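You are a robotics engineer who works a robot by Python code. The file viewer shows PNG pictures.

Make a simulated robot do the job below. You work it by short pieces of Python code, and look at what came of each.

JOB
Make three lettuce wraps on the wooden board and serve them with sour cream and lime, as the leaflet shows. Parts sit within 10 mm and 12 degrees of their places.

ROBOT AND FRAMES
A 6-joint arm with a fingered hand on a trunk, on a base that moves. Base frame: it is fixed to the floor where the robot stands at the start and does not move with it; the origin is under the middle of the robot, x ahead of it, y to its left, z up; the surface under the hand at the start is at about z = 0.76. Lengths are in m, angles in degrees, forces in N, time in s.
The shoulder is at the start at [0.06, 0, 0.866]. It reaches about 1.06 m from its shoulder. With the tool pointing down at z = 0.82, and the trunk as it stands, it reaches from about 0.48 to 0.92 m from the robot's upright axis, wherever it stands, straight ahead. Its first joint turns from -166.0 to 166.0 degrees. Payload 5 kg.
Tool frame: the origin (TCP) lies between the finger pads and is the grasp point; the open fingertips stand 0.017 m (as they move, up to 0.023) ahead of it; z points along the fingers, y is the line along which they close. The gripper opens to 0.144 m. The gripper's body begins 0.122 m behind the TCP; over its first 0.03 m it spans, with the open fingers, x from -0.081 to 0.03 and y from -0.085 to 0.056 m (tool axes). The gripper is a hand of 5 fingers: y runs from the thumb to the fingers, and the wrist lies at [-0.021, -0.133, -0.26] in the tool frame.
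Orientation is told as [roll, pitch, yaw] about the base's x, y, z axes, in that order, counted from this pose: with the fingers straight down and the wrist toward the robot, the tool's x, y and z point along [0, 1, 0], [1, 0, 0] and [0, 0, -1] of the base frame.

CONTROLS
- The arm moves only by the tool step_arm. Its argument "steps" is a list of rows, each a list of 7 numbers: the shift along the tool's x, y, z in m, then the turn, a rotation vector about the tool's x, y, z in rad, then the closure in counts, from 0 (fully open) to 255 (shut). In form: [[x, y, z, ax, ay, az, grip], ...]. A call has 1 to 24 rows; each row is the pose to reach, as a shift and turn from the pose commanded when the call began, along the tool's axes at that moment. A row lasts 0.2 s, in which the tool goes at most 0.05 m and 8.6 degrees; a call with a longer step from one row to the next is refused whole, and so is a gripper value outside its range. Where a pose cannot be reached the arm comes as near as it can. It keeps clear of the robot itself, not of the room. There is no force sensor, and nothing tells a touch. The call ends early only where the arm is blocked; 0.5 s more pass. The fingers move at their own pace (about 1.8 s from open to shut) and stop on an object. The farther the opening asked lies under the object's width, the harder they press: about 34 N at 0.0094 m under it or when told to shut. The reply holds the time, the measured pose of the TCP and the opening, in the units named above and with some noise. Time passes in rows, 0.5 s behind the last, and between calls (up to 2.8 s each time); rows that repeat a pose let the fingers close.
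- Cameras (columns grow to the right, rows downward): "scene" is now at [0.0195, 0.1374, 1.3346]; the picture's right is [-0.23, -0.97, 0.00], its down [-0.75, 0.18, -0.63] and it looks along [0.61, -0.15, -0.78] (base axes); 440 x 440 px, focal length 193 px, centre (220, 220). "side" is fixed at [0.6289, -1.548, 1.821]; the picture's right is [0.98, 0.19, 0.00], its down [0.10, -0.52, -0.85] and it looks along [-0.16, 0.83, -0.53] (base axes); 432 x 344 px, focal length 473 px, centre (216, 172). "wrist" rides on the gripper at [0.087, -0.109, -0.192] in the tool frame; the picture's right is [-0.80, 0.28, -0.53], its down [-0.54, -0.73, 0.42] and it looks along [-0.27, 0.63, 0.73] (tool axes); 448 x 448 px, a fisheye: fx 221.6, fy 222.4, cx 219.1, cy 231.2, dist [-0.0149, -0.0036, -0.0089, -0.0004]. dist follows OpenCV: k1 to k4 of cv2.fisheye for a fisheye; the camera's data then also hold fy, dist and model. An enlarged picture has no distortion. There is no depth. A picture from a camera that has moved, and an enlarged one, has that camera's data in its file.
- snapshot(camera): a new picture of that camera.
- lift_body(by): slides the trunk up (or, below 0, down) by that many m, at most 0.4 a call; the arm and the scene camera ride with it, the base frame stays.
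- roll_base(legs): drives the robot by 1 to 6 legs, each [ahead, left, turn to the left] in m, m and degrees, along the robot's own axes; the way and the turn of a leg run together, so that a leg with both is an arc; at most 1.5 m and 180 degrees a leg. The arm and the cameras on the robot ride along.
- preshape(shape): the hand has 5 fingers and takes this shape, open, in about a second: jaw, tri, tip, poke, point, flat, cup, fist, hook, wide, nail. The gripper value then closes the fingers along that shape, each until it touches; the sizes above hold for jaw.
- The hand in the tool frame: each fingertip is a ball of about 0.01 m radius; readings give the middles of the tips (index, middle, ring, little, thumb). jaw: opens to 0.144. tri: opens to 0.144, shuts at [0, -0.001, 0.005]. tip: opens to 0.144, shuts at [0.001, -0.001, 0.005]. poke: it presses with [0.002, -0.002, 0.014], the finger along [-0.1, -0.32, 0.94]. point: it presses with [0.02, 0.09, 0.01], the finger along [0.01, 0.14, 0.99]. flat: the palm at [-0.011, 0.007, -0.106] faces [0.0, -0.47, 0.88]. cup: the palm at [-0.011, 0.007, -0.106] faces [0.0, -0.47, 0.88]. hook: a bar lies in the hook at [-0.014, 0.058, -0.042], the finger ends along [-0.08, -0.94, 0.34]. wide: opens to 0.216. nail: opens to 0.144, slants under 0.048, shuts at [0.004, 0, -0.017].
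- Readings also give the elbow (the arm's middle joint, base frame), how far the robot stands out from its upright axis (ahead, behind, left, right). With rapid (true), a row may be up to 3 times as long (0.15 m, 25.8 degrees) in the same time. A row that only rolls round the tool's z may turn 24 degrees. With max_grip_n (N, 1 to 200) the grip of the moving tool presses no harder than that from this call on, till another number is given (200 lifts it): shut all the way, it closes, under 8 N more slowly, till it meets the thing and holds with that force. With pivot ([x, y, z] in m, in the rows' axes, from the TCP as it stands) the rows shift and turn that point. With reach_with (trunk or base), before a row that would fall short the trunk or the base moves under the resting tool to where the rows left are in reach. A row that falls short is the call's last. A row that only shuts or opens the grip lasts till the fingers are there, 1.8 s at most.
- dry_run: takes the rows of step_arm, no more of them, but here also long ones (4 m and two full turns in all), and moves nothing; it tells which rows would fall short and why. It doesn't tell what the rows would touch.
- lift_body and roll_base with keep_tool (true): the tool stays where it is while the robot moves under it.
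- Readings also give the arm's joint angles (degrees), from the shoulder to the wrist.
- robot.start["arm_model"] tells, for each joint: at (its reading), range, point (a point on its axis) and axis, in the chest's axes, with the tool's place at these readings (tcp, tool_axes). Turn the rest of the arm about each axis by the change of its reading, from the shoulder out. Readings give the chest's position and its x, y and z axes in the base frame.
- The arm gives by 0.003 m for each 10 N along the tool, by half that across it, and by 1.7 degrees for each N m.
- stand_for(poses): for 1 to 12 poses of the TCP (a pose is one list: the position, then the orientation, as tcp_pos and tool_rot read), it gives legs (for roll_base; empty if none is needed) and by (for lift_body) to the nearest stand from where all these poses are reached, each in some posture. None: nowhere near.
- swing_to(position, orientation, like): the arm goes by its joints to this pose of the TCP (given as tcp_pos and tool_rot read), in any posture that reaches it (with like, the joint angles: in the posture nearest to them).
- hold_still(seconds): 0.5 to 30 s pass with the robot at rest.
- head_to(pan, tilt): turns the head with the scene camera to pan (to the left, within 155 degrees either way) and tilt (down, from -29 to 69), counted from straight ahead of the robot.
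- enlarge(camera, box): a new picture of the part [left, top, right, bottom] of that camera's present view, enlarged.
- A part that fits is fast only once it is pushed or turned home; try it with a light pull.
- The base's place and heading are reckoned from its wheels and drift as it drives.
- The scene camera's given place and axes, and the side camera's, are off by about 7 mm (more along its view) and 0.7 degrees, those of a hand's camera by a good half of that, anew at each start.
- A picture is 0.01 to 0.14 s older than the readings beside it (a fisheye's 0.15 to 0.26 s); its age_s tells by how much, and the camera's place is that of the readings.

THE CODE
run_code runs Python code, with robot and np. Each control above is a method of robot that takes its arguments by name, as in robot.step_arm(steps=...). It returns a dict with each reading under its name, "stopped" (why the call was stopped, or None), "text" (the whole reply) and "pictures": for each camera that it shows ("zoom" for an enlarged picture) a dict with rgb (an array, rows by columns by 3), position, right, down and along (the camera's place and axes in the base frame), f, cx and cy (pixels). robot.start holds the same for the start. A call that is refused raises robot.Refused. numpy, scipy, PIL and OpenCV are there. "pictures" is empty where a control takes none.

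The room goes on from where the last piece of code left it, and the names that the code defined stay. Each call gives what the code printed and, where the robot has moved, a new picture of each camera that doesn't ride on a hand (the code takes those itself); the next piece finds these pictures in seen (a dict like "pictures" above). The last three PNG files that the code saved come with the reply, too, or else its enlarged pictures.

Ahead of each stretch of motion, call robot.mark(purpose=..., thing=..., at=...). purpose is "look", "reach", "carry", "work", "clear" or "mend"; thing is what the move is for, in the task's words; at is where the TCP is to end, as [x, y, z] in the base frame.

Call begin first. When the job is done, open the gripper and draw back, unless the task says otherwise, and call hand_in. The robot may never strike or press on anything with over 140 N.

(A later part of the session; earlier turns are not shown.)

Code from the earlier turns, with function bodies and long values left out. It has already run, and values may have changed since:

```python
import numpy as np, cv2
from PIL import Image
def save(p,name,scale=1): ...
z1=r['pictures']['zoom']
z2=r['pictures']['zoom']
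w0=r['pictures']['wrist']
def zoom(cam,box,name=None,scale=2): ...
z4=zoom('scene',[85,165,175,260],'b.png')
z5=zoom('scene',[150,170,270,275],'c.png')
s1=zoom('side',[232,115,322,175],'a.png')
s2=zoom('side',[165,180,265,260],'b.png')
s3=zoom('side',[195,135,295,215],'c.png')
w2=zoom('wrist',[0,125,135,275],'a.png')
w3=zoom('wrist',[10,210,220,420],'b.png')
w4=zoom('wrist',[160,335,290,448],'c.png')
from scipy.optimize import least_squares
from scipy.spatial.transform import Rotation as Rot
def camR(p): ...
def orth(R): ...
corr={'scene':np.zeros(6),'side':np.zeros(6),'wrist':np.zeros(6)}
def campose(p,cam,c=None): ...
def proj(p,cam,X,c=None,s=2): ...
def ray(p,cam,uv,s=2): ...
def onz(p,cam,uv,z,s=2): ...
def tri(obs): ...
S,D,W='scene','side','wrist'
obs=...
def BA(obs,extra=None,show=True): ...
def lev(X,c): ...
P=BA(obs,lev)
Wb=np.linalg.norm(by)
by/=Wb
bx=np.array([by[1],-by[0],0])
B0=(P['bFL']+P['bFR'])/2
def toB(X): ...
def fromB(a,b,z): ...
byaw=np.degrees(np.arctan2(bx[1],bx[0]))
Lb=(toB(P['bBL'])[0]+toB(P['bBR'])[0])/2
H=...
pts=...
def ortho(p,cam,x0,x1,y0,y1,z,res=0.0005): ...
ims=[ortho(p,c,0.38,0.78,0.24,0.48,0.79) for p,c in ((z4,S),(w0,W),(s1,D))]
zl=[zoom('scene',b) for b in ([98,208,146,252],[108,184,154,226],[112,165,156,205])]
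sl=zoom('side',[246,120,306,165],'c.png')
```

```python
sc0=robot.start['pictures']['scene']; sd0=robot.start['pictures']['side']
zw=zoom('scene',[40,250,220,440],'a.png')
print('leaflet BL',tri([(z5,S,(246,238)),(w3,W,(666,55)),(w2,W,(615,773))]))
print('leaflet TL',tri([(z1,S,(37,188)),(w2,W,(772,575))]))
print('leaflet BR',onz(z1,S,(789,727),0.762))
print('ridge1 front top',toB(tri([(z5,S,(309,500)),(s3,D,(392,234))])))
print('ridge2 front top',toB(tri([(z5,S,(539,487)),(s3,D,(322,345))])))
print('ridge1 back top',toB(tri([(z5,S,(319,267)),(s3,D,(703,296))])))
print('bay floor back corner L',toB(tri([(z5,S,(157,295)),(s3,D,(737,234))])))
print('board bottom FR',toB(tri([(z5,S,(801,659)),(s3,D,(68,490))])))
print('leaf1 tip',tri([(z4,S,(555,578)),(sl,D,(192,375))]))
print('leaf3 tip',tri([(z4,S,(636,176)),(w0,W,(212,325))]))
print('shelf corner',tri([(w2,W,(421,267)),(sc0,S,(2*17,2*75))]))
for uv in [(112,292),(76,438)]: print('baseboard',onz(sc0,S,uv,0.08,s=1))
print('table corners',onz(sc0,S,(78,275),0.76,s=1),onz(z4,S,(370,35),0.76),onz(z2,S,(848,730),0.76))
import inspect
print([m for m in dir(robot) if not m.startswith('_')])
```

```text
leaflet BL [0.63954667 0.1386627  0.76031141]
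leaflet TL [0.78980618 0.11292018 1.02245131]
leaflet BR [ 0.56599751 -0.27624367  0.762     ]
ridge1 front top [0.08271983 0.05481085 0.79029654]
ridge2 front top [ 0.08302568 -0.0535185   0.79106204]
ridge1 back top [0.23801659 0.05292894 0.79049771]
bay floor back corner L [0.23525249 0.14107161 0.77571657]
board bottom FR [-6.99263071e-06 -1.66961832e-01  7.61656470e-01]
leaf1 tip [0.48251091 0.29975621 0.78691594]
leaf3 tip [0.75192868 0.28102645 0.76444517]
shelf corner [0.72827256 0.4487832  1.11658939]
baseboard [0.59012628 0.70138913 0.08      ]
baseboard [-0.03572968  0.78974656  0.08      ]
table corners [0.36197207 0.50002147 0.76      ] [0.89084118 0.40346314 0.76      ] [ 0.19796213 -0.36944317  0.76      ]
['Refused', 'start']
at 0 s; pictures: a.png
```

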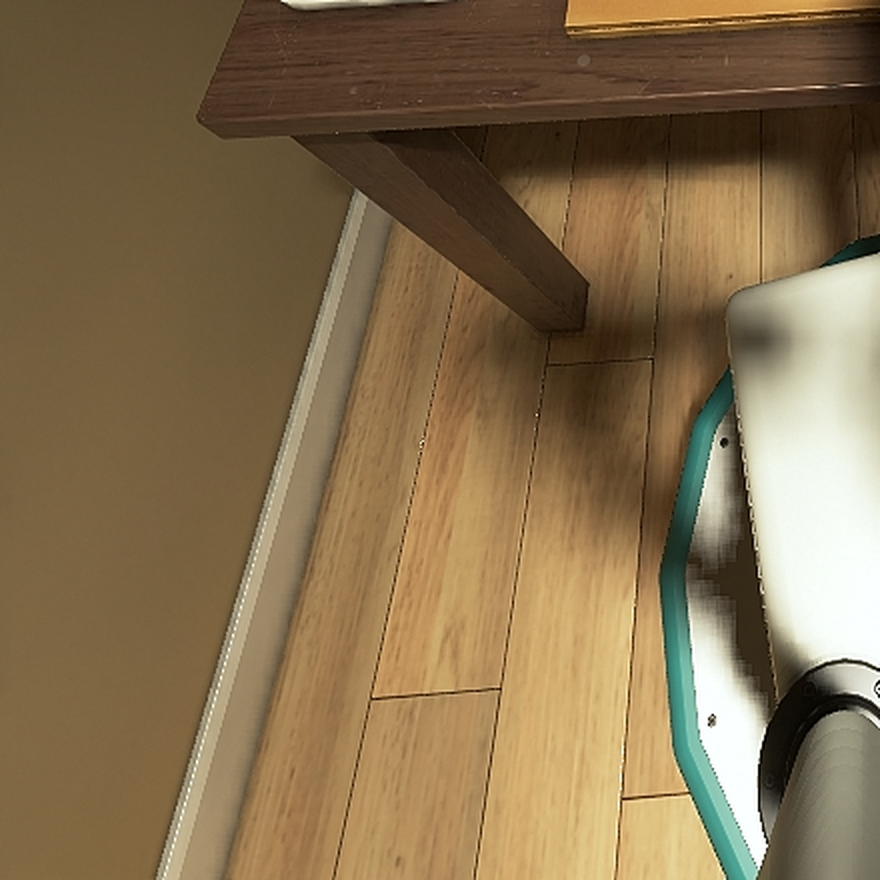

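```python
zs=zoom('scene',[0,40,150,190],'a.png')
am=robot.start['arm_model']
R0=np.array([[0,1,0],[1,0,0],[0,0,-1.]]).T
def Rrpy(r,p,y): return Rot.from_euler('xyz',[r,p,y],degrees=True).as_matrix()@R0
def rpy(R): return Rot.from_matrix(R@R0.T).as_euler('xyz',degrees=True)
JI=[0,1,3,4,5,6]
def fk(q,chest=np.array([0.0007,0,0.8652]),Rc=np.eye(3)):
    R=np.eye(3);t=np.zeros(3);pts=[]
    for j in JI:
        a=np.array(am['axis'][j]);a/=np.linalg.norm(a);p=np.array(am['point'][j])
        pts.append(R@p+t)
        Rj=Rot.from_rotvec(a*np.radians(q[j]-am['at'][j])).as_matrix()
        t=R@(p-Rj@p)+t;R=R@Rj
    return Rc@(R@np.array(am['tcp'])+t)+chest,Rc@R@orth(np.array(am['tool_axes']).T),np.array(pts)@Rc.T+chest
def ik(X,R,q0,chest=np.array([0.0007,0,0.8652]),Rc=np.eye(3)):
    lo=np.array([am['range'][j][0] for j in JI]);hi=np.array([am['range'][j][1] for j in JI])
    def f(x):
        q=np.zeros(7);q[JI]=x;p,Rr,_=fk(q,chest,Rc);return np.r_[(p-X)*1000,np.degrees(Rot.from_matrix(Rr@R.T).as_rotvec())*3]
    s=least_squares(f,np.clip(np.array(q0)[JI],lo+.01,hi-.01),bounds=(lo,hi));q=np.zeros(7);q[JI]=s.x
    return q,np.linalg.norm(s.fun)
q0=np.array(am['at'])
def chain(poses,q=q0,chest=np.array([0.0007,0,0.8652]),n=6,Rc=np.eye(3)):
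    Xp,Rp,_=fk(q,chest,Rc)
    for name,X,e in poses:
        X=np.array(X);R=Rrpy(*e);rv=Rot.from_matrix(R@Rp.T).as_rotvec();worst=0;m5=999
        for s in np.linspace(0,1,n+1)[1:]:
            q,err=ik(Xp+(X-Xp)*s,Rot.from_rotvec(rv*s).as_matrix()@Rp,q,chest,Rc);worst=max(worst,err);m5=min(m5,abs(q[5]))
        pts=fk(q,chest,Rc)[2]
        print(name,q[JI].round(0),'err %.1f worst %.1f min|q5| %.0f'%(err,worst,m5),'elbow',pts[2].round(2),'wr',pts[4].round(2))
        Xp,Rp=X,R
bay=[fromB(0.1645,b,0.8) for b in (0.1055,0,-0.1055)]
print(np.round(bay,4))
for d in (0,25):
  print('delta',d)
  chain([('l1',[0.487,0.367,0.8],[0,0,-92+d]),('b',bay[2],[0,0,byaw+d]),('l2',[0.6,0.338,0.8],[0,0,-95+d]),('b',bay[1],[0,0,byaw+d]),('l3',[0.71,0.333,0.8],[0,0,-99+d]),('b',bay[0],[0,0,byaw+d])])
print('toppings')
chain([(k,[*P[k][:2],0.79],[0,0,-10]) for k in ('p1','p2','p3','rC','rB','rA','cup','lime2','lime1','hR','hM','hL')])
```

```text
[[ 0.5117  0.167   0.8   ]
 [ 0.4939  0.0631  0.8   ]
 [ 0.476  -0.0409  0.8   ]]
delta 0
l1 [-51.  36.  69. -71. 133.  94.] err 0.0 worst 0.0 min|q5| 68 elbow [0.21 0.19 1.13] wr [0.47 0.5  1.06]
b [  8. -23. 139. -10.  31.  -4.] err 0.0 worst 0.0 min|q5| 31 elbow [-0.04  0.01  1.21] wr [ 0.34 -0.04  1.06]
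l2 [-42.  51.  45. -84. 145.  75.] err 0.0 worst 0.0 min|q5| 42 elbow [0.28 0.2  1.06] wr [0.59 0.47 1.06]
b [-12. -19. 136. -35.  35.  32.] err 0.0 worst 0.0 min|q5| 35 elbow [-0.02 -0.02  1.21] wr [0.36 0.06 1.06]
l3 [-36.  69.  12. -96. 154.  59.] err 30.3 worst 30.3 min|q5| 50 elbow [0.34 0.2  0.96] wr [0.66 0.44 1.06]
b [-28. -10. 128. -49.  43.  52.] err 0.0 worst 0.0 min|q5| 43 elbow [ 0.04 -0.01  1.22] wr [0.38 0.17 1.06]
delta 25
l1 [-54.  28.  82. -67. 111.  90.] err 0.0 worst 0.0 min|q5| 66 elbow [0.18 0.16 1.16] wr [0.42 0.48 1.06]
b [ 18. -18. 136.  24.  41. -68.] err 0.0 worst 0.0 min|q5| 31 elbow [-0.01  0.02  1.21] wr [ 0.35 -0.1   1.06]
l2 [-44.  38.  65. -71. 114.  80.] err 0.0 worst 0.0 min|q5| 30 elbow [0.24 0.17 1.12] wr [0.53 0.46 1.06]
b [ -1. -18. 135.  10.  32. -35.] err 0.0 worst 0.0 min|q5| 31 elbow [-0.01 -0.    1.21] wr [0.37 0.01 1.06]
l3 [-38.  69.  12. -92. 141.  47.] err 2.2 worst 2.2 min|q5| 31 elbow [0.33 0.21 0.96] wr [0.65 0.45 1.06]
b [-19. -12. 130. -12.  29.   0.] err 0.0 worst 0.0 min|q5| 29 elbow [ 0.03 -0.01  1.22] wr [0.39 0.11 1.06]
toppings
p1 [ 35. -18. 137.  21.  35. -56.] err 0.0 worst 0.0 min|q5| 35 elbow [0.   0.04 1.21] wr [ 0.31 -0.17  1.05]
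p2 [ 57.  -4. 124.  30.  48. -87.] err 0.0 worst 0.0 min|q5| 37 elbow [ 0.07 -0.01  1.22] wr [ 0.27 -0.33  1.05]
p3 [ 64. -15. 134.  29.  53. -95.] err 0.0 worst 0.0 min|q5| 48 elbow [0.04 0.05 1.22] wr [ 0.2  -0.29  1.05]
rC [  72.   -6.  126.   28.   58. -104.] err 0.0 worst 0.0 min|q5| 54 elbow [ 0.06 -0.    1.22] wr [ 0.18 -0.36  1.05]
rB [ 48. -10. 130.  28.  42. -76.] err 0.0 worst 0.0 min|q5| 42 elbow [0.04 0.02 1.22] wr [ 0.29 -0.26  1.05]
rA [ 38. -32. 146.  19.  40. -58.] err 0.0 worst 0.0 min|q5| 40 elbow [-0.06  0.09  1.19] wr [ 0.25 -0.14  1.05]
cup [ 50. -23. 141.  26.  45. -77.] err 0.0 worst 0.0 min|q5| 41 elbow [-0.01  0.08  1.21] wr [ 0.24 -0.21  1.05]
lime2 [ 59. -33. 147.  24.  55. -86.] err 1.3 worst 1.3 min|q5| 47 elbow [-0.02  0.14  1.18] wr [ 0.18 -0.2   1.05]
lime1 [ 46. -36. 147.  15.  54. -67.] err 16.3 worst 16.3 min|q5| 54 elbow [-0.06  0.13  1.17] wr [ 0.21 -0.16  1.06]
hR [  6. -40. 147. -17.  51.  -8.] err 28.6 worst 29.0 min|q5| 51 elbow [-0.13  0.02  1.16] wr [ 0.27 -0.02  1.08]
hM [-26. -36. 147. -43.  53.  38.] err 14.4 worst 27.8 min|q5| 51 elbow [-0.1  -0.08  1.18] wr [0.26 0.1  1.06]
hL [-45. -24. 142. -56.  55.  65.] err 0.0 worst 10.1 min|q5| 53 elbow [-0.02 -0.08  1.2 ] wr [0.26 0.19 1.05]
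at 0 s; pictures: a.png
```

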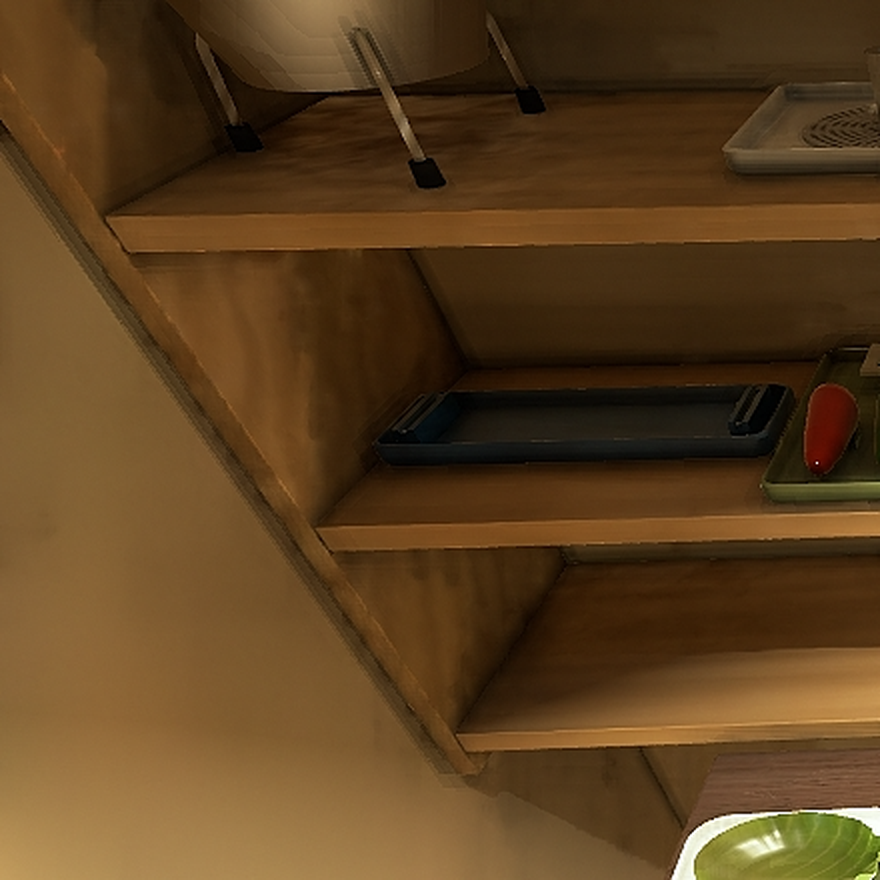

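```python
print('shelf',tri([(zs,S,(317,528)),(w2,W,(421,267))]),tri([(zs,S,(457,735)),(w2,W,(441,438))]))
def ell(c,ang,a=0.0665,b=0.0495,n=90,dz=0):
    t=np.linspace(0,2*np.pi,n); u=np.array([np.cos(np.radians(ang)),np.sin(np.radians(ang)),0]); v=np.array([-u[1],u[0],0])
    return np.array(c)+np.outer(a*np.cos(t),u)+np.outer(b*np.sin(t),v)+np.outer(dz*np.cos(t),[0,0,1])
def draw(p,cam,curves=(),dots=(),s=2,col=(255,0,255)):
    im=np.ascontiguousarray(np.array(Image.fromarray(p['rgb']).resize((int(p['rgb'].shape[1]*s),int(p['rgb'].shape[0]*s)),Image.BICUBIC)))
    for C in curves:
        uv=proj(p,cam,C,s=s)-0.5; cv2.polylines(im,[np.int32(np.clip(uv,-1e4,1e4)*16)],False,col,1,cv2.LINE_AA,4)
    for X in dots:
        uv=proj(p,cam,X,s=s)[0]-0.5; cv2.circle(im,tuple(np.int32(uv*16).tolist()),40,(255,0,0),-1,cv2.LINE_AA,4)
    return im
rimpts={
0:[(z4,S,[(176,630),(190,590),(230,550),(300,514),(370,496),(435,492),(490,506),(525,521),(541,552),(555,578),(528,615),(470,655),(400,697),(340,707),(290,699),(225,697),(190,672)]),
   (sl,D,[(66,273),(90,226),(150,186),(235,172),(310,184),(360,212),(386,252),(372,305),(340,345),(290,368),(220,362),(150,350),(105,340),(85,305)]),
   (w2,W,[(119,725),(135,693),(180,675),(240,674),(290,688),(335,710),(362,745),(355,778),(325,795),(280,805),(225,799),(185,792),(150,770),(128,745)])],
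1:[(z4,S,[(290,397),(305,360),(350,325),(410,298),(480,287),(545,290),(590,312),(622,327),(615,375),(580,405),(520,436),(430,470),(370,456),(340,445),(303,428)]),
   (sl,D,[(413,330),(450,285),(510,256),(640,254),(700,285),(739,335),(725,380),(690,425),(630,435),(540,443),(470,418),(428,378)]),
   (w2,W,[(333,661),(345,638),(380,630),(430,641),(470,666),(493,690),(497,712),(470,731),(440,734),(400,720),(370,706),(345,685)])],
2:[(z4,S,[(330,207),(345,175),(390,147),(450,128),(515,124),(570,133),(608,150),(636,176),(620,210),(585,228),(530,262),(470,264),(425,277),(375,252),(343,238)]),
   (w2,W,[(445,608),(455,593),(480,590),(520,603),(548,628),(564,655),(555,674),(525,677),(490,661),(460,636)])]}
def fitleaf(data,x0,fixed=None):
    def f(x):
        r=[]
        for p,cam,L in data:
            C=proj(p,cam,ell(x[:3],x[3],x[4],x[5],n=720))
            for uv in L:
                d=np.linalg.norm(C-uv,axis=1);i=min(max(d.argmin(),1),718);t=C[i+1]-C[i-1];t/=np.linalg.norm(t)
                r.append(np.cross(t,C[i]-uv)/2)
        return np.r_[r,(x[4]-0.066)/0.001,(x[5]-0.0495)/0.001]
    s=least_squares(f,x0,loss='soft_l1',x_scale=[.001,.001,.001,1,.001,.001]);return s.x,np.std(s.fun)*2
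import warnings; warnings.filterwarnings('ignore')
LF={}
for i,x0 in enumerate(([0.486,0.367,0.79,-93],[0.599,0.338,0.79,-95],[0.71,0.333,0.79,-99])):
    LF[i],e=fitleaf(rimpts[i],x0+[0.0665,0.0495]); print(LF[i].round(4),e)
cs=[ell(x[:3],x[3],x[4],x[5]) for x in LF.values()]
Image.fromarray(draw(z4,S,cs)).save('a.png');Image.fromarray(draw(sl,D,cs)).save('b.png');Image.fromarray(draw(w2,W,cs)).save('c.png')
```

```text
shelf [0.94923742 0.60706285 0.94648259] [0.94456903 0.60465597 0.77771693]
[ 4.87500e-01  3.68000e-01  7.90000e-01 -9.45683e+01  6.67000e-02
  4.96000e-02] 3.5634522658999974
[ 5.99400e-01  3.37700e-01  7.91100e-01 -9.50068e+01  6.64000e-02
  4.86000e-02] 3.61115176186295
[ 7.120000e-01  3.323000e-01  7.895000e-01 -1.046491e+02  6.750000e-02
  4.850000e-02] 3.331113070165681
at 0 s; pictures: a.png, b.png, c.png
```

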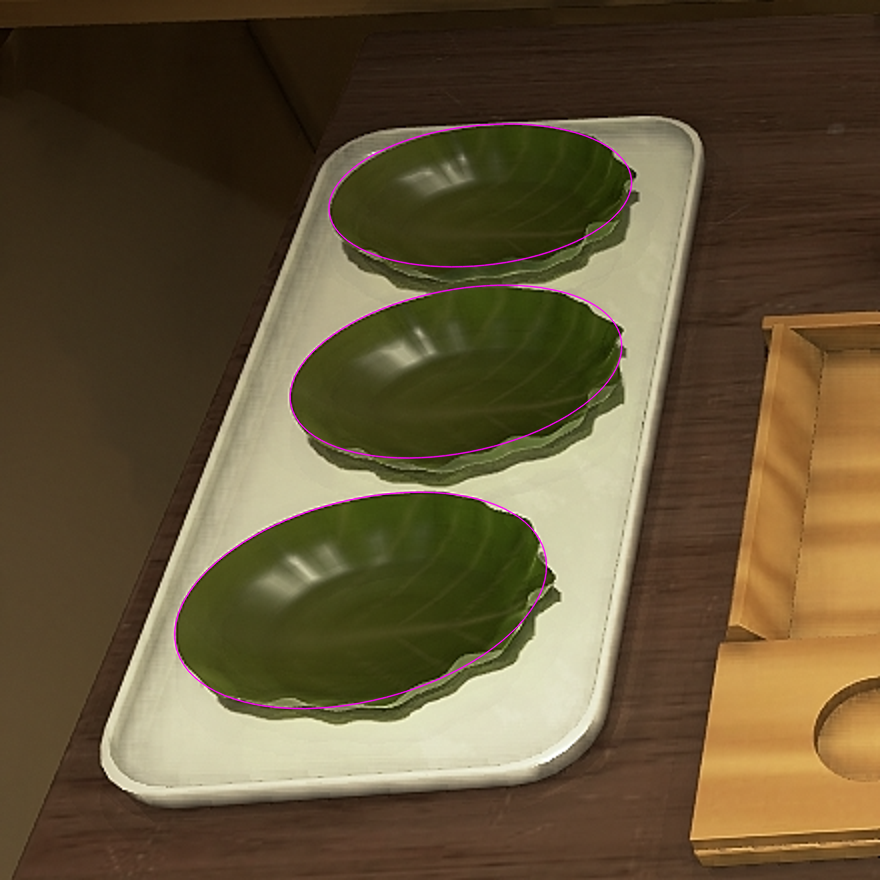

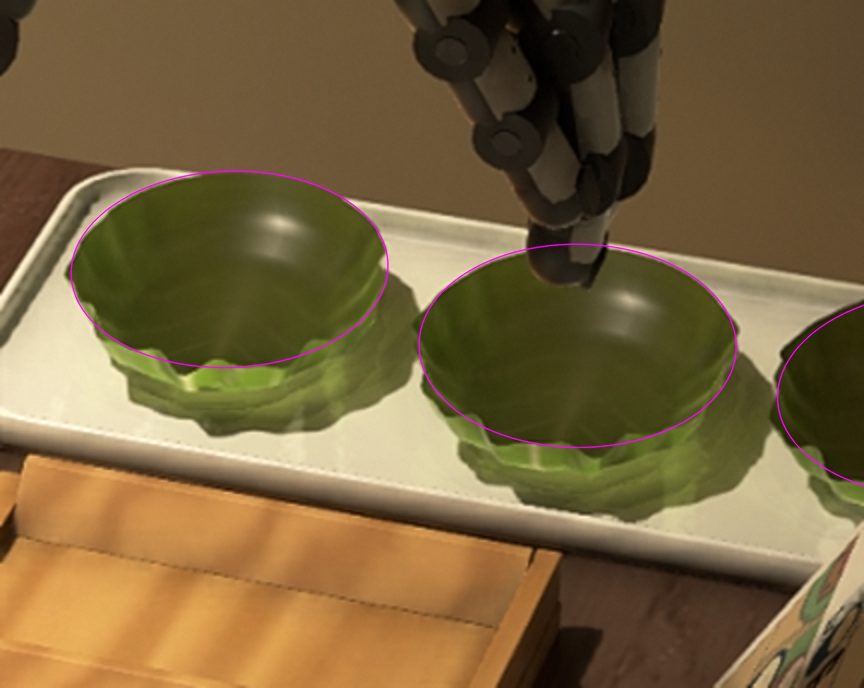

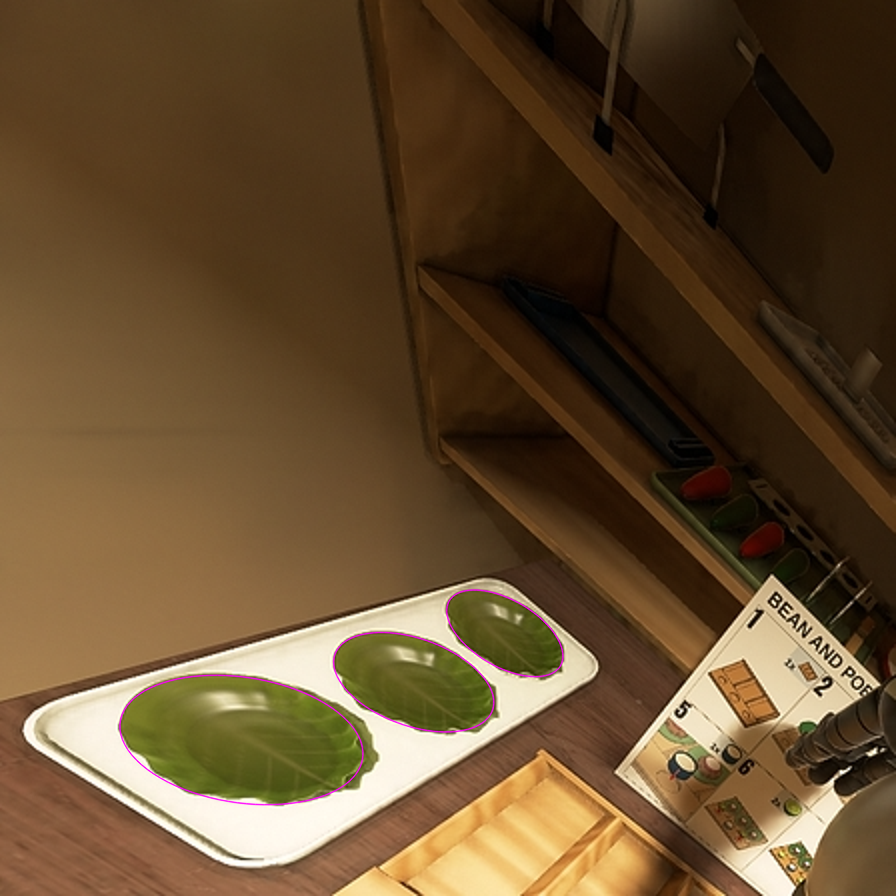

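```python
for d in (25,30,35,40):
  for dz in (0,0.08):
    print('delta',d,'trunk',dz)
    chain([('l3',[0.712,0.332,0.797],[0,0,-103+d]),('l3 up',[0.70,0.325,0.85],[0,0,-103+d])],chest=np.array([0.0007,0,0.8652+dz]))
from scipy.interpolate import PchipInterpolator
from scipy.spatial.transform import Slerp
ST={'X':np.array([0.5123,0.0089,1.0195]),'R':Rrpy(0,0.0,0.05),'g':0,'r':robot.start}
def rows_for(poses):
    X0,Rc=ST['X'],ST['R']
    return [[*map(float,Rc.T@(np.array(X)-X0)),*map(float,Rot.from_matrix(Rc.T@R).as_rotvec()),int(round(g))] for X,R,g in poses]
def dry(poses):
    r=robot.dry_run(steps=rows_for(poses)); print(r['text'])
for d in (25,30,35):
    dry([([0.6,0.33,0.9],Rrpy(0,0,-60),0),([0.70,0.325,0.85],Rrpy(0,0,-103+d),0),([0.712,0.332,0.797],Rrpy(0,0,-103+d),0)])
```

```text
delta 25 trunk 0
l3 [-37.  69.  12. -92. 143.  49.] err 7.0 worst 7.0 min|q5| 64 elbow [0.33 0.21 0.95] wr [0.65 0.45 1.06]
l3 up [-38.  65.  12. -99. 150.  41.] err 7.9 worst 7.9 min|q5| 144 elbow [0.33 0.21 0.98] wr [0.64 0.44 1.11]
delta 25 trunk 0.08
l3 [-37.  70.  21. -82. 131.  64.] err 0.0 worst 0.0 min|q5| 62 elbow [0.34 0.21 1.03] wr [0.66 0.46 1.06]
l3 up [-37.  63.  27. -83. 133.  62.] err 0.0 worst 0.0 min|q5| 131 elbow [0.33 0.2  1.07] wr [0.65 0.45 1.11]
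delta 30 trunk 0
l3 [-37.  69.  12. -91. 140.  47.] err 1.1 worst 1.1 min|q5| 64 elbow [0.33 0.21 0.95] wr [0.65 0.45 1.06]
l3 up [-38.  65.  12. -97. 147.  39.] err 2.1 worst 2.1 min|q5| 142 elbow [0.33 0.21 0.98] wr [0.64 0.44 1.11]
delta 30 trunk 0.08
l3 [-37.  64.  34. -75. 119.  70.] err 0.0 worst 0.0 min|q5| 62 elbow [0.33 0.2  1.07] wr [0.65 0.45 1.06]
l3 up [-38.  58.  36. -77. 123.  67.] err 0.0 worst 0.0 min|q5| 119 elbow [0.31 0.19 1.1 ] wr [0.64 0.45 1.11]
delta 35 trunk 0
l3 [-38.  60.  29. -80. 125.  58.] err 0.0 worst 0.0 min|q5| 64 elbow [0.32 0.2  1.01] wr [0.64 0.45 1.06]
l3 up [-38.  57.  27. -85. 132.  51.] err 0.0 worst 0.0 min|q5| 126 elbow [0.31 0.19 1.03] wr [0.63 0.44 1.11]
delta 35 trunk 0.08
l3 [-38.  59.  41. -71. 111.  73.] err 0.0 worst 0.0 min|q5| 62 elbow [0.32 0.2  1.09] wr [0.64 0.45 1.06]
l3 up [-38.  54.  43. -73. 115.  69.] err 0.0 worst 0.0 min|q5| 111 elbow [0.3  0.19 1.12] wr [0.63 0.44 1.11]
delta 40 trunk 0
l3 [-38.  55.  38. -75. 115.  62.] err 0.0 worst 0.0 min|q5| 63 elbow [0.31 0.19 1.04] wr [0.63 0.44 1.06]
l3 up [-38.  51.  37. -78. 121.  56.] err 0.0 worst 0.0 min|q5| 116 elbow [0.3  0.18 1.06] wr [0.62 0.43 1.11]
delta 40 trunk 0.08
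l3 [-38.  56.  48. -69. 104.  74.] err 0.0 worst 0.0 min|q5| 61 elbow [0.31 0.19 1.11] wr [0.63 0.44 1.06]
l3 up [-38.  51.  49. -71. 108.  70.] err 0.0 worst 0.0 min|q5| 104 elbow [0.3  0.18 1.14] wr [0.62 0.43 1.11]
would fall short: row 2, 3 (row 2: the arm is stretched; short by 0.017 m and 3.0 degrees; the last pose is in reach with the trunk moved by 0.1 m; with reach_with the robot looks for a place from which the rows are in reach)
fingertips at the last pose, as now bent (base frame): [[0.737, 0.255, 0.792], [0.713, 0.249, 0.791], [0.691, 0.243, 0.797], [0.669, 0.241, 0.823], [0.695, 0.413, 0.794]]
would fall short: row 2 (row 2: the arm is stretched; short by 0.005 m and 1.0 degrees; the last pose is in reach with the trunk moved by 0.05 m; with reach_with the robot looks for a place from which the rows are in reach)
fingertips at the last pose, as now bent (base frame): [[0.744, 0.257, 0.792], [0.721, 0.249, 0.791], [0.699, 0.241, 0.797], [0.677, 0.238, 0.823], [0.688, 0.412, 0.794]]
every row is in reach
fingertips at the last pose, as now bent (base frame): [[0.751, 0.26, 0.792], [0.728, 0.25, 0.791], [0.707, 0.241, 0.797], [0.685, 0.235, 0.823], [0.681, 0.409, 0.794]]
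at 0 s; pictures: scene, side
```

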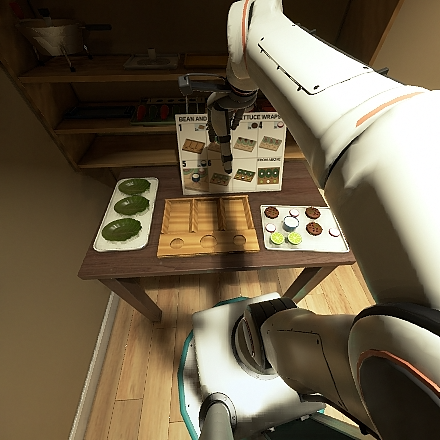

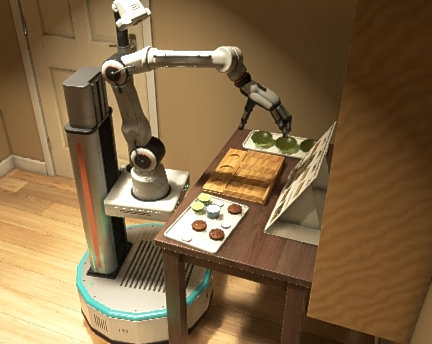

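```python
def upd(r):
    ST['r']=r
    return r
def show(r):
    print('t',r['time_s'],'tcp',r['tcp_pos'],'rot',r['tool_rot'],'open',r['opening'],'stopped',r['stopped'])
    print('  cmd',ST['X'].round(4),rpy(ST['R']).round(1),'q',r['joint angles'],'chest',r['chest position'])
    print('  tips',r['fingertips'])
def path(wps,v=0.035,w=7.0,vend=0.008,vstart=0.012,acc=0.01,g0=None):
    """wps: list of (X,R,g); smooth curve through them, sampled with a speed profile"""
    Xs=[ST['X']]+[np.array(p[0],float) for p in wps]; Rs=[ST['R']]+[p[1] for p in wps]; gs=[ST['g'] if g0 is None else g0]+[p[2] for p in wps]
    E=np.array([rpy(R) for R in Rs]); E[:,2]=np.degrees(np.unwrap(np.radians(E[:,2])))
    Xs=np.array(Xs); seg=np.maximum(np.linalg.norm(np.diff(Xs,axis=0),axis=1),np.linalg.norm(np.diff(E,axis=0),axis=1)/w*v)+1e-6
    t=np.r_[0,np.cumsum(seg)]; Y=np.c_[Xs,E,gs]; f=PchipInterpolator(t,Y)
    tt=np.linspace(0,t[-1],1500); Z=f(tt)
    ds=np.maximum(np.linalg.norm(np.diff(Z[:,:3],axis=0),axis=1),np.linalg.norm(np.diff(Z[:,3:6],axis=0),axis=1)/w*v)+1e-9
    s=np.r_[0,np.cumsum(ds)]; L=s[-1]; sm=(s[1:]+s[:-1])/2
    vel=np.minimum(v,np.minimum(np.sqrt((vstart/2)**2+2*acc*sm),np.sqrt((vend/2)**2+2*acc*0.7*(L-sm))))
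    T=np.r_[0,np.cumsum(ds/vel)]; n=max(1,int(np.ceil(T[-1])))
    Q=f(np.interp(np.linspace(0,T[-1],n+1)[1:],T,tt))
    return [(q[:3],Rrpy(*q[3:6]),q[6]) for q in Q]
def run(poses,quiet=False,**kw):
    for i in range(0,len(poses),24):
        ch=poses[i:i+24]
        r=robot.step_arm(steps=rows_for(ch),**kw); upd(r)
        ST['X'],ST['R'],ST['g']=np.array(ch[-1][0]),ch[-1][1],int(round(ch[-1][2]))
        if r['stopped'] or np.linalg.norm(np.array(r['tcp_pos'])-ST['X'])>0.006:
            print('!!',r['text']); return r
    if not quiet: show(r)
    return r
def Y(y): return Rrpy(0,0,y)
yaw0=-94+22
robot.mark(purpose='reach',thing='nearest lettuce leaf',at=[0.4875,0.368,0.795])
r=upd(robot.preshape(shape='tri')); show(r)
ps=path([([0.49,0.25,0.95],Y(-45),0),([0.4875,0.368,0.85],Y(yaw0),0)],v=0.04,w=7.5)
print(len(ps)); r=run(ps); print(r['text'])
wa=robot.snapshot(camera='wrist')['pictures']['wrist']
cs=[ell(x[:3],x[3],x[4],x[5]) for x in LF.values()]
def tipsW(r=None):
    r=r or ST['r']; return np.array(r['tcp_pos'])+np.array(r['fingertips'])@Rrpy(*r['tool_rot']).T
Image.fromarray(draw(wa,W,cs,tipsW())).save('a.png')
```

```text
t 0.9 tcp [0.5128, 0.009, 1.0197] rot [0.0, 0.1, 0.0] open 0.1436 stopped None
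  cmd [0.5123 0.0089 1.0195] [0. 0. 0.] q [2.1, -20.6, 0.0, 106.3, -16.9, 67.2, -20.8] chest [0.0007, -0.0, 0.8652]
  tips [[0.0127, 0.0807, 0.0051], [-0.0129, 0.0824, 0.0057], [-0.0363, -0.0094, -0.0765], [-0.0517, -0.0128, -0.081], [-0.0003, -0.0828, 0.0027]]
14
t 4.9 tcp [0.486, 0.3692, 0.8497] rot [0.0, 0.0, -72.1] open 0.1432 stopped None
  cmd [0.4875 0.368  0.85  ] [  0.   0. -72.] q [-53.2, 27.8, 0.0, 74.5, -73.1, 123.9, 82.8] chest [0.0009, 0.0019, 0.8662]
  tips [[0.0127, 0.0807, 0.0051], [-0.0129, 0.0824, 0.0057], [-0.0367, -0.01, -0.0789], [-0.0511, -0.0117, -0.0878], [-0.0003, -0.0828, 0.0027]]
time_s: 4.9
tcp_pos: [0.486, 0.3692, 0.8497]
tool_rot: [0.0, 0.0, -72.1]
opening: 0.1432
shape: tri
fingertips: [[0.0127, 0.0807, 0.0051], [-0.0129, 0.0824, 0.0057], [-0.0367, -0.01, -0.0789], [-0.0511, -0.0117, -0.0878], [-0.0003, -0.0828, 0.0027]]
joint angles: [-53.2, 27.8, 0.0, 74.5, -73.1, 123.9, 82.8]
elbow: [0.1779, 0.1627, 1.1605]
joints allow a turn about the tool's z of: [30.0, -230.0]
trunk travel left (down, up): [-0.275, 0.315]
robot x, y, heading: [-0.0036, 0.0028, 0.1]
stands out: [0.549, 0.319, 0.55, 0.319]
chest position: [0.0009, 0.0019, 0.8662]
chest axes: [[1.0, 0.0, -0.0007], [0.0, 1.0, -0.0017], [0.0007, 0.0017, 1.0]]
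head pan, tilt: [-13.5, 50.9]
at 5 s; pictures: scene, side, a.png
```

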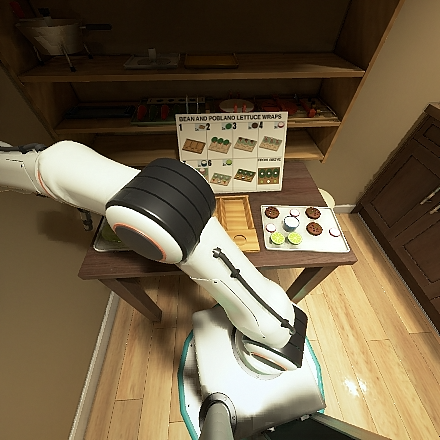

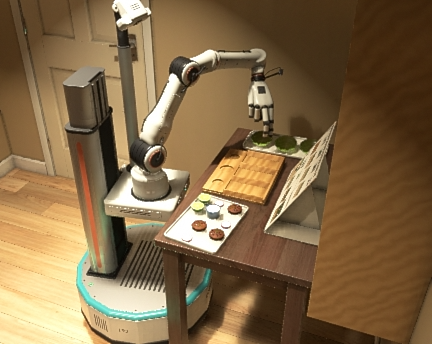

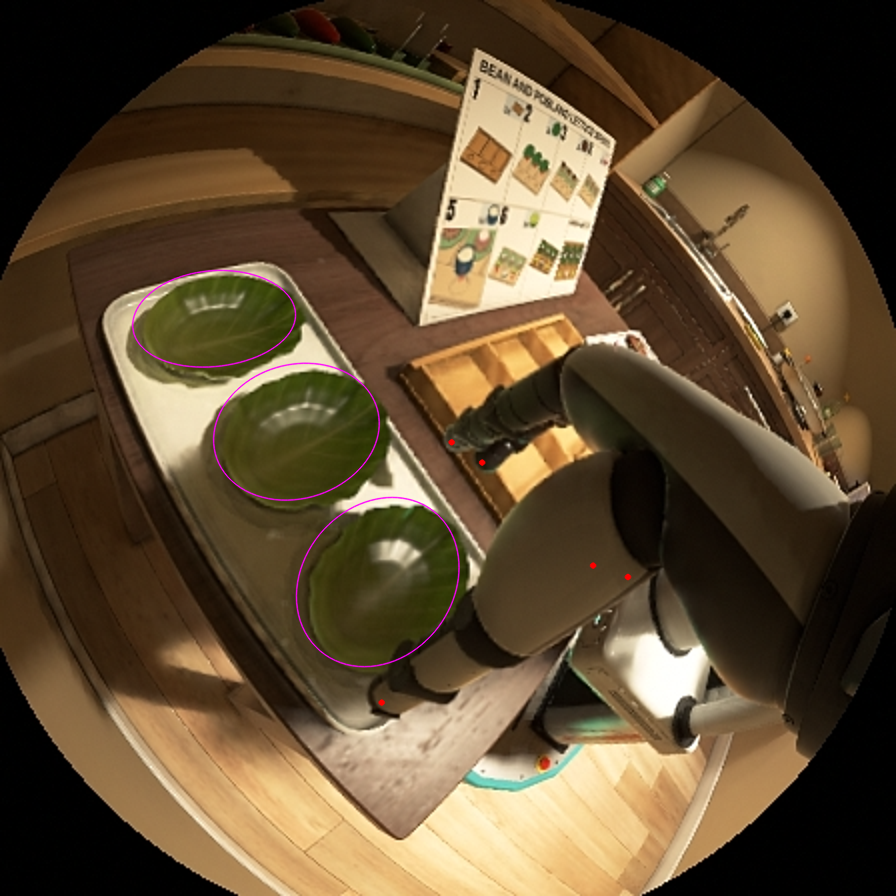

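```python
wb1=zoom('wrist',[140,235,260,375],'a.png')
wb2=zoom('wrist',[180,130,330,260],'b.png')
wb3=zoom('wrist',[50,120,210,270],'c.png')
rB1=robot.snapshot(camera='wrist'); wb0=rB1['pictures']['wrist']
print(wa['position'],wb0['position'],wb1['position'],rB1.get('tcp_pos'))
```

```text
[0.5356 0.4989 1.043 ] [0.5356 0.4989 1.043 ] [0.5356 0.4989 1.043 ] None
at 5 s; pictures: a.png, b.png, c.png
```

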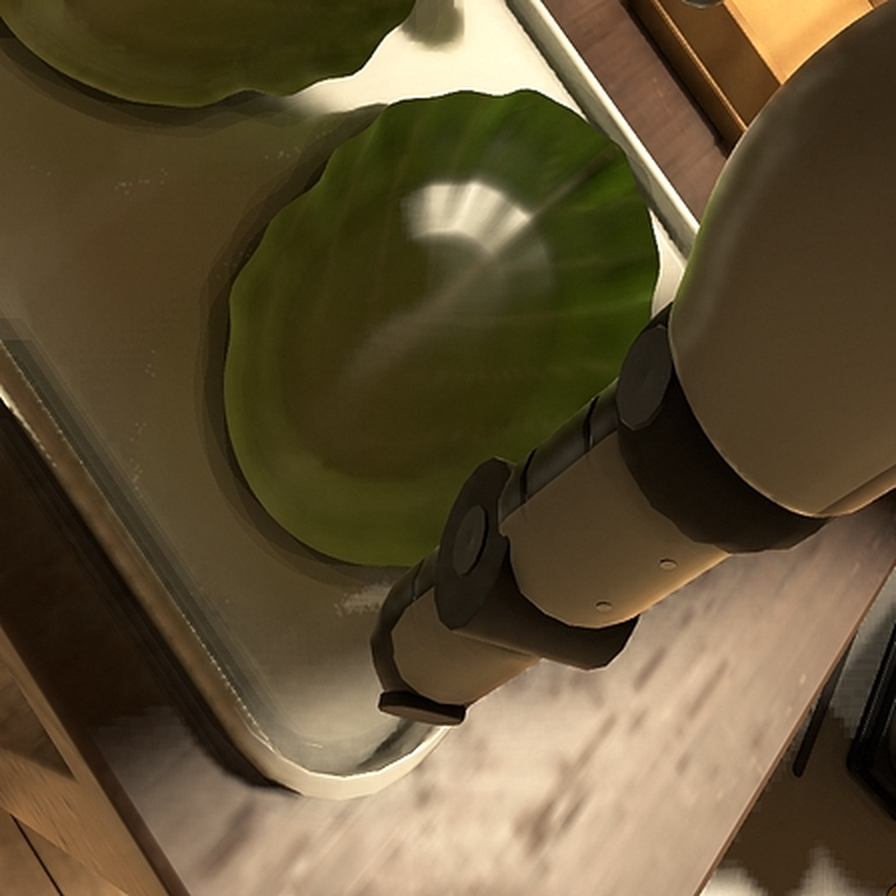

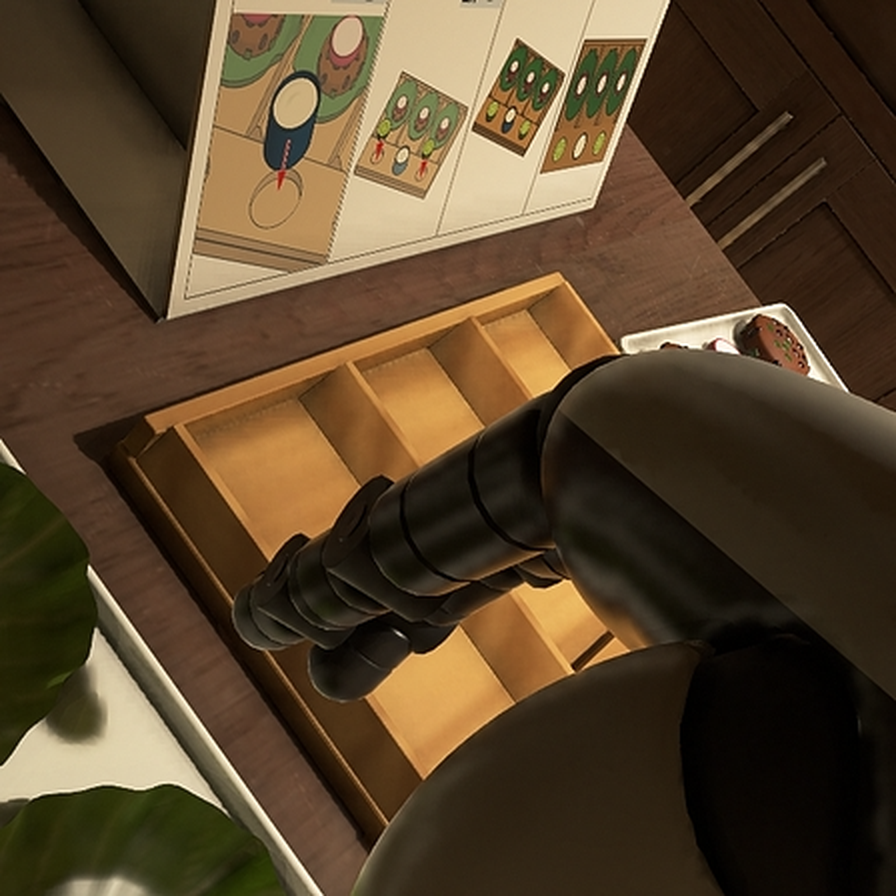

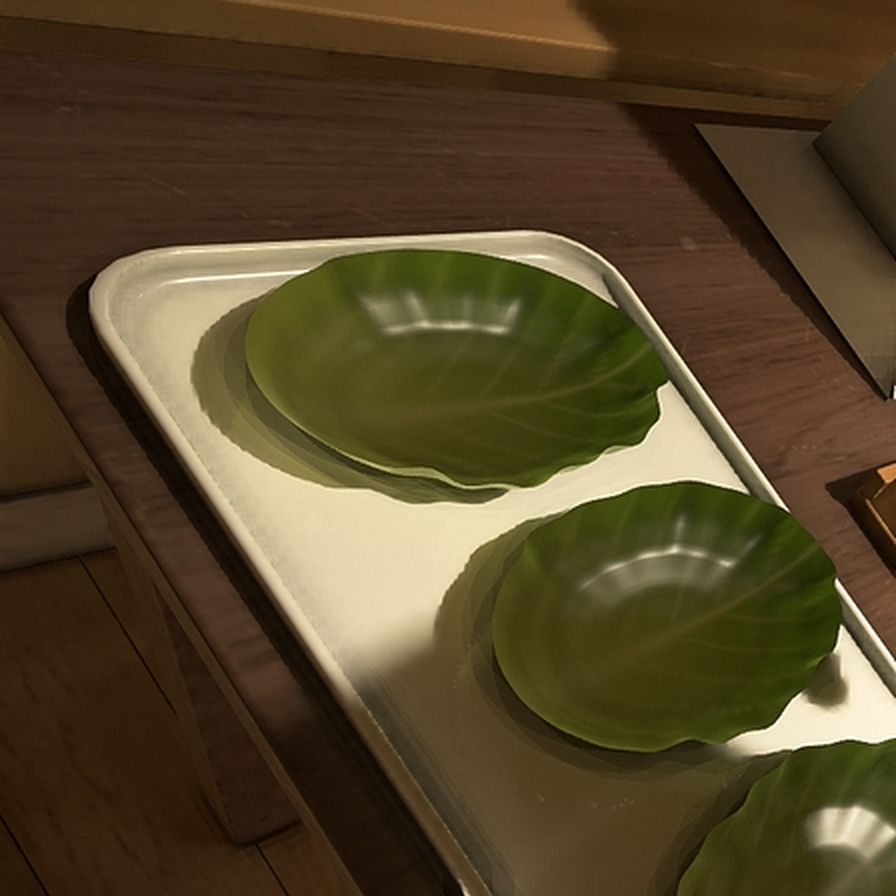

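```python
sb1=zoom('side',[235,105,305,160])
Image.fromarray(draw(sb1,D,cs,tipsW())).save('a.png')
zb1=zoom('scene',[170,105,294,200],'b.png')
wb4=zoom('wrist',[215,10,320,170],'c.png')
```

```text
at 5 s; pictures: a.png, b.png, c.png
```

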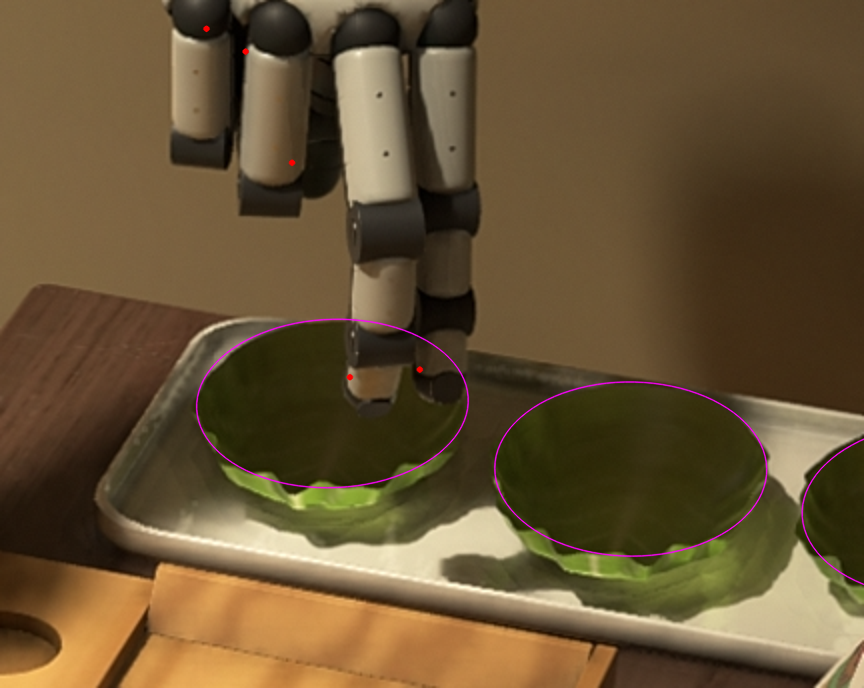

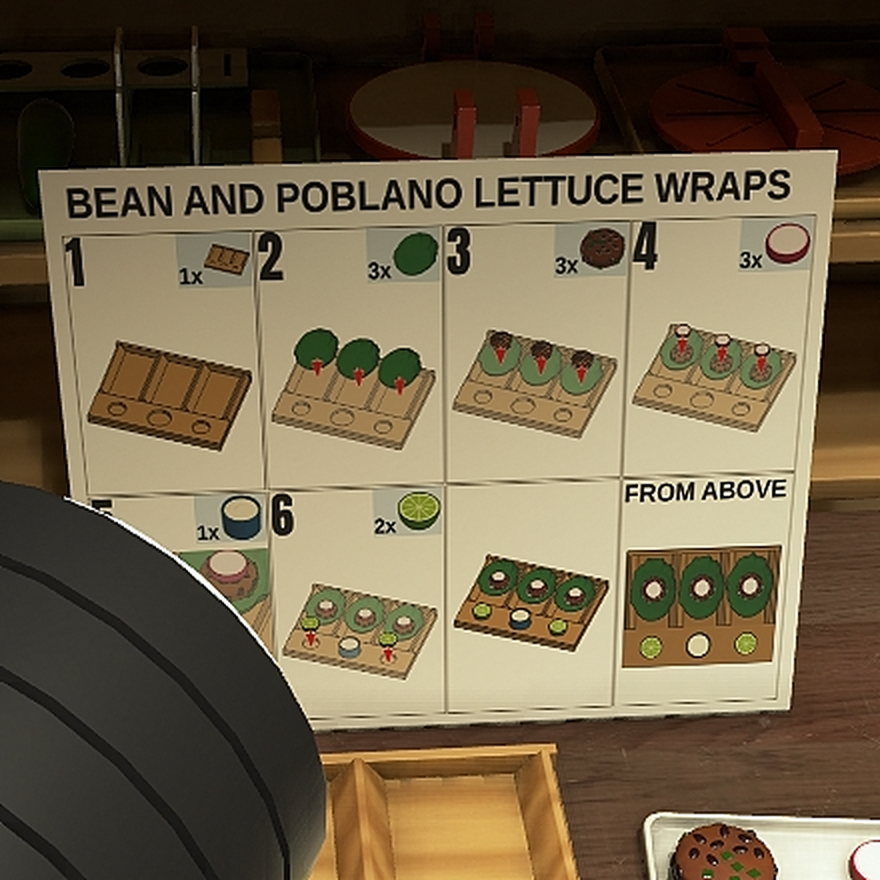

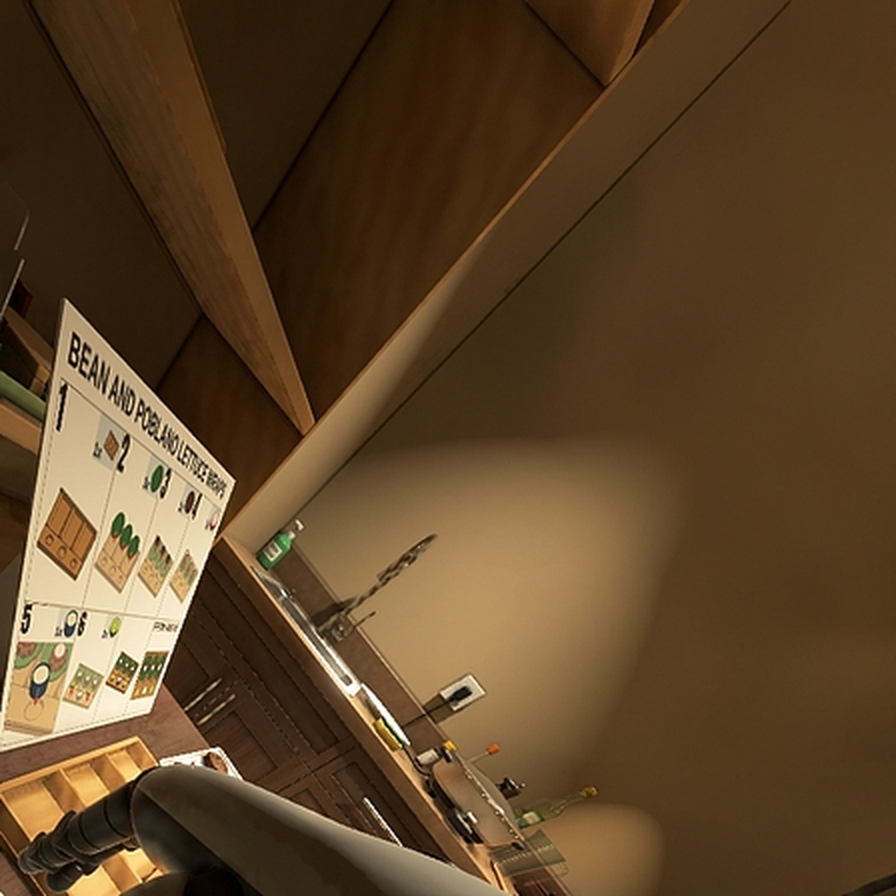

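```python
T0=tipsW(robot.start); T1=tipsW()
obs['bBL']+=[(wb2,W,(146,416))]; obs['bBR']+=[(wb2,W,(557,272))]
obs['lBL']=[(z5,S,(246,238)),(w3,W,(666,55)),(w2,W,(615,773)),(wb2,W,(167,318))]
obs['lTL']=[(z1,S,(37,188)),(w2,W,(772,575)),(wb4,W,(66,298))]
obs['lTR']=[(zb1,S,(838,150)),(wb4,W,(235,482))]
obs['lBR']=[(z1,S,(789,727)),(wb2,W,(594,208))]
obs['rg1']=[(z5,S,(319,267)),(s3,D,(703,296)),(wb2,W,(349,362))]
known=[(sb1,D,(373,390),T1[1],4),(sb1,D,(439,379),T1[0],4),(s1,D,(88,178),T0[4],4),(z1,S,(412,580),T0[4],4),
       (wb2,W,(268,615),T1[0],5),(wb2,W,(343,667),T1[1],5),(wb1,W,(420,670),T1[4],6)]
def ex(X,c):
    r=lev(X,c)
    for p,cam,uv,Q,sg in known: r+=list((proj(p,cam,Q,c[cam])[0]-uv)/sg)
    return r
Pold=dict(P)
P=BA(obs,ex)
for p,cam,uv,Q,sg in known: print(cam,(proj(p,cam,Q)[0]-uv).round(1))
rimpts[0]+=[(wb1,W,[(225,380),(232,300),(270,222),(320,180),(380,115),(460,90),(530,90),(590,120),(625,152),(655,250),(655,310),(435,565),(350,562),(280,520),(240,460)])]
rimpts[1]+=[(wb3,W,[(492,620),(505,570),(545,525),(620,497),(690,481),(750,493),(795,515),(835,575),(841,615),(815,675),(770,727),(715,743),(640,751),(560,728),(510,680)])]
rimpts[2]+=[(wb3,W,[(246,350),(262,305),(330,260),(410,249),(500,260),(570,282),(630,315),(668,378),(660,418),(600,455),(520,487),(440,472),(370,465),(290,420)])]
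for i in range(3):
    LF[i],e=fitleaf(rimpts[i],LF[i]); print(LF[i].round(4).tolist(),e)
cs=[ell(x[:3],x[3],x[4],x[5]) for x in LF.values()]
Image.fromarray(draw(wb1,W,cs,T1)).save('a.png');Image.fromarray(draw(wb3,W,cs,T1)).save('b.png');Image.fromarray(draw(s1,D,cs,T0)).save('c.png')
```

```text
scene [ 7.5 -1.  -1.8] [-0.38 -0.04 -0.1 ]
side [ 3.8 -0.2  3.5] [-0.36  0.26 -0.39]
wrist [-4.9  2.  -6.1] [ 0.13 -0.13 -0.32]
bFL [0.3537 0.2562 0.7814] [[0.1, 0.0], [2.1, 0.9], [-0.6, 0.9]]
bFR [ 0.2993 -0.0716  0.781 ] [[1.5, -0.6], [-0.2, -1.4], [-1.6, -0.4], [0.1, -0.1]]
bBL [0.5961 0.2161 0.7899] [[0.3, 0.1], [-0.3, 0.2], [-0.7, -0.1], [-0.2, -0.3]]
bBR [ 0.5417 -0.1116  0.7897] [[-0.5, 0.6], [0.2, 0.3], [0.8, -0.6]]
hL [0.3842 0.1904 0.7814] [[-0.3, 0.4], [-0.1, -0.0], [0.6, -0.1]]
hM [0.3664 0.0862 0.7813] [[-0.4, 0.3], [-0.8, -0.3], [1.3, -0.7]]
hR [ 0.3495 -0.018   0.7814] [[-0.5, -0.4], [-0.4, 0.8], [-0.2, 0.1]]
lime1 [ 0.3226 -0.1423  0.7913] [[0.2, -0.1], [-0.2, -0.3], [-0.1, -0.2]]
lime2 [ 0.309  -0.1986  0.7916] [[-0.2, -0.1], [0.2, 0.4], [-0.1, 0.2]]
cup [ 0.3699 -0.214   0.8008] [[-0.4, 0.1], [-0.5, 0.0], [0.5, -0.2]]
rA [ 0.3794 -0.1449  0.7751] [[0.2, 0.0], [0.9, 0.1], [-0.3, 0.6]]
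rB [ 0.426  -0.2622  0.7751] [[-0.1, -0.0], [0.7, 0.1], [-0.1, 0.9]]
rC [ 0.3092 -0.3587  0.7751] [[0.5, -0.8], [0.7, 0.2], [-1.5, 0.8]]
p1 [ 0.4428 -0.1744  0.7824] [[0.1, 1.2], [0.2, -0.2], [0.5, -0.4]]
p2 [ 0.4047 -0.3261  0.7823] [[-0.2, -0.6], [-0.4, 0.2], [-0.2, 0.1]]
p3 [ 0.336  -0.2926  0.7822] [[-0.2, 1.1], [-0.6, -0.5], [1.6, -1.0]]
lBL [0.6295 0.1416 0.7666] [[0.2, -0.8], [-1.3, 0.8], [-0.3, 0.7], [-0.2, -0.1]]
lTL [0.7774 0.1169 1.0267] [[-0.3, -0.2], [0.3, 0.3], [-0.0, 0.2]]
lTR [ 0.7057 -0.2947  1.0263] [[0.1, 0.3], [0.1, -0.5]]
lBR [ 0.5576 -0.2695  0.7683] [[-0.0, 0.3], [0.0, -0.3]]
rg1 [0.5694 0.1054 0.7928] [[0.3, -0.2], [0.0, -0.3], [-0.2, 0.3]]
side [-4.5 -2.8]
side [-0.4  0.9]
side [1.2 0.1]
scene [ 1.3 -1.6]
wrist [-2.8  5.2]
wrist [-1.6  4.4]
wrist [ 13.5 -30.5]
[0.4802, 0.3705, 0.792, -94.492, 0.0669, 0.0495] 3.73853979879638
[0.5919, 0.3418, 0.7925, -96.8432, 0.0663, 0.0493] 3.7502537697291336
[0.7029, 0.3357, 0.7921, -104.2325, 0.0674, 0.0487] 3.5821397958369317
at 5 s; pictures: a.png, b.png, c.png
```

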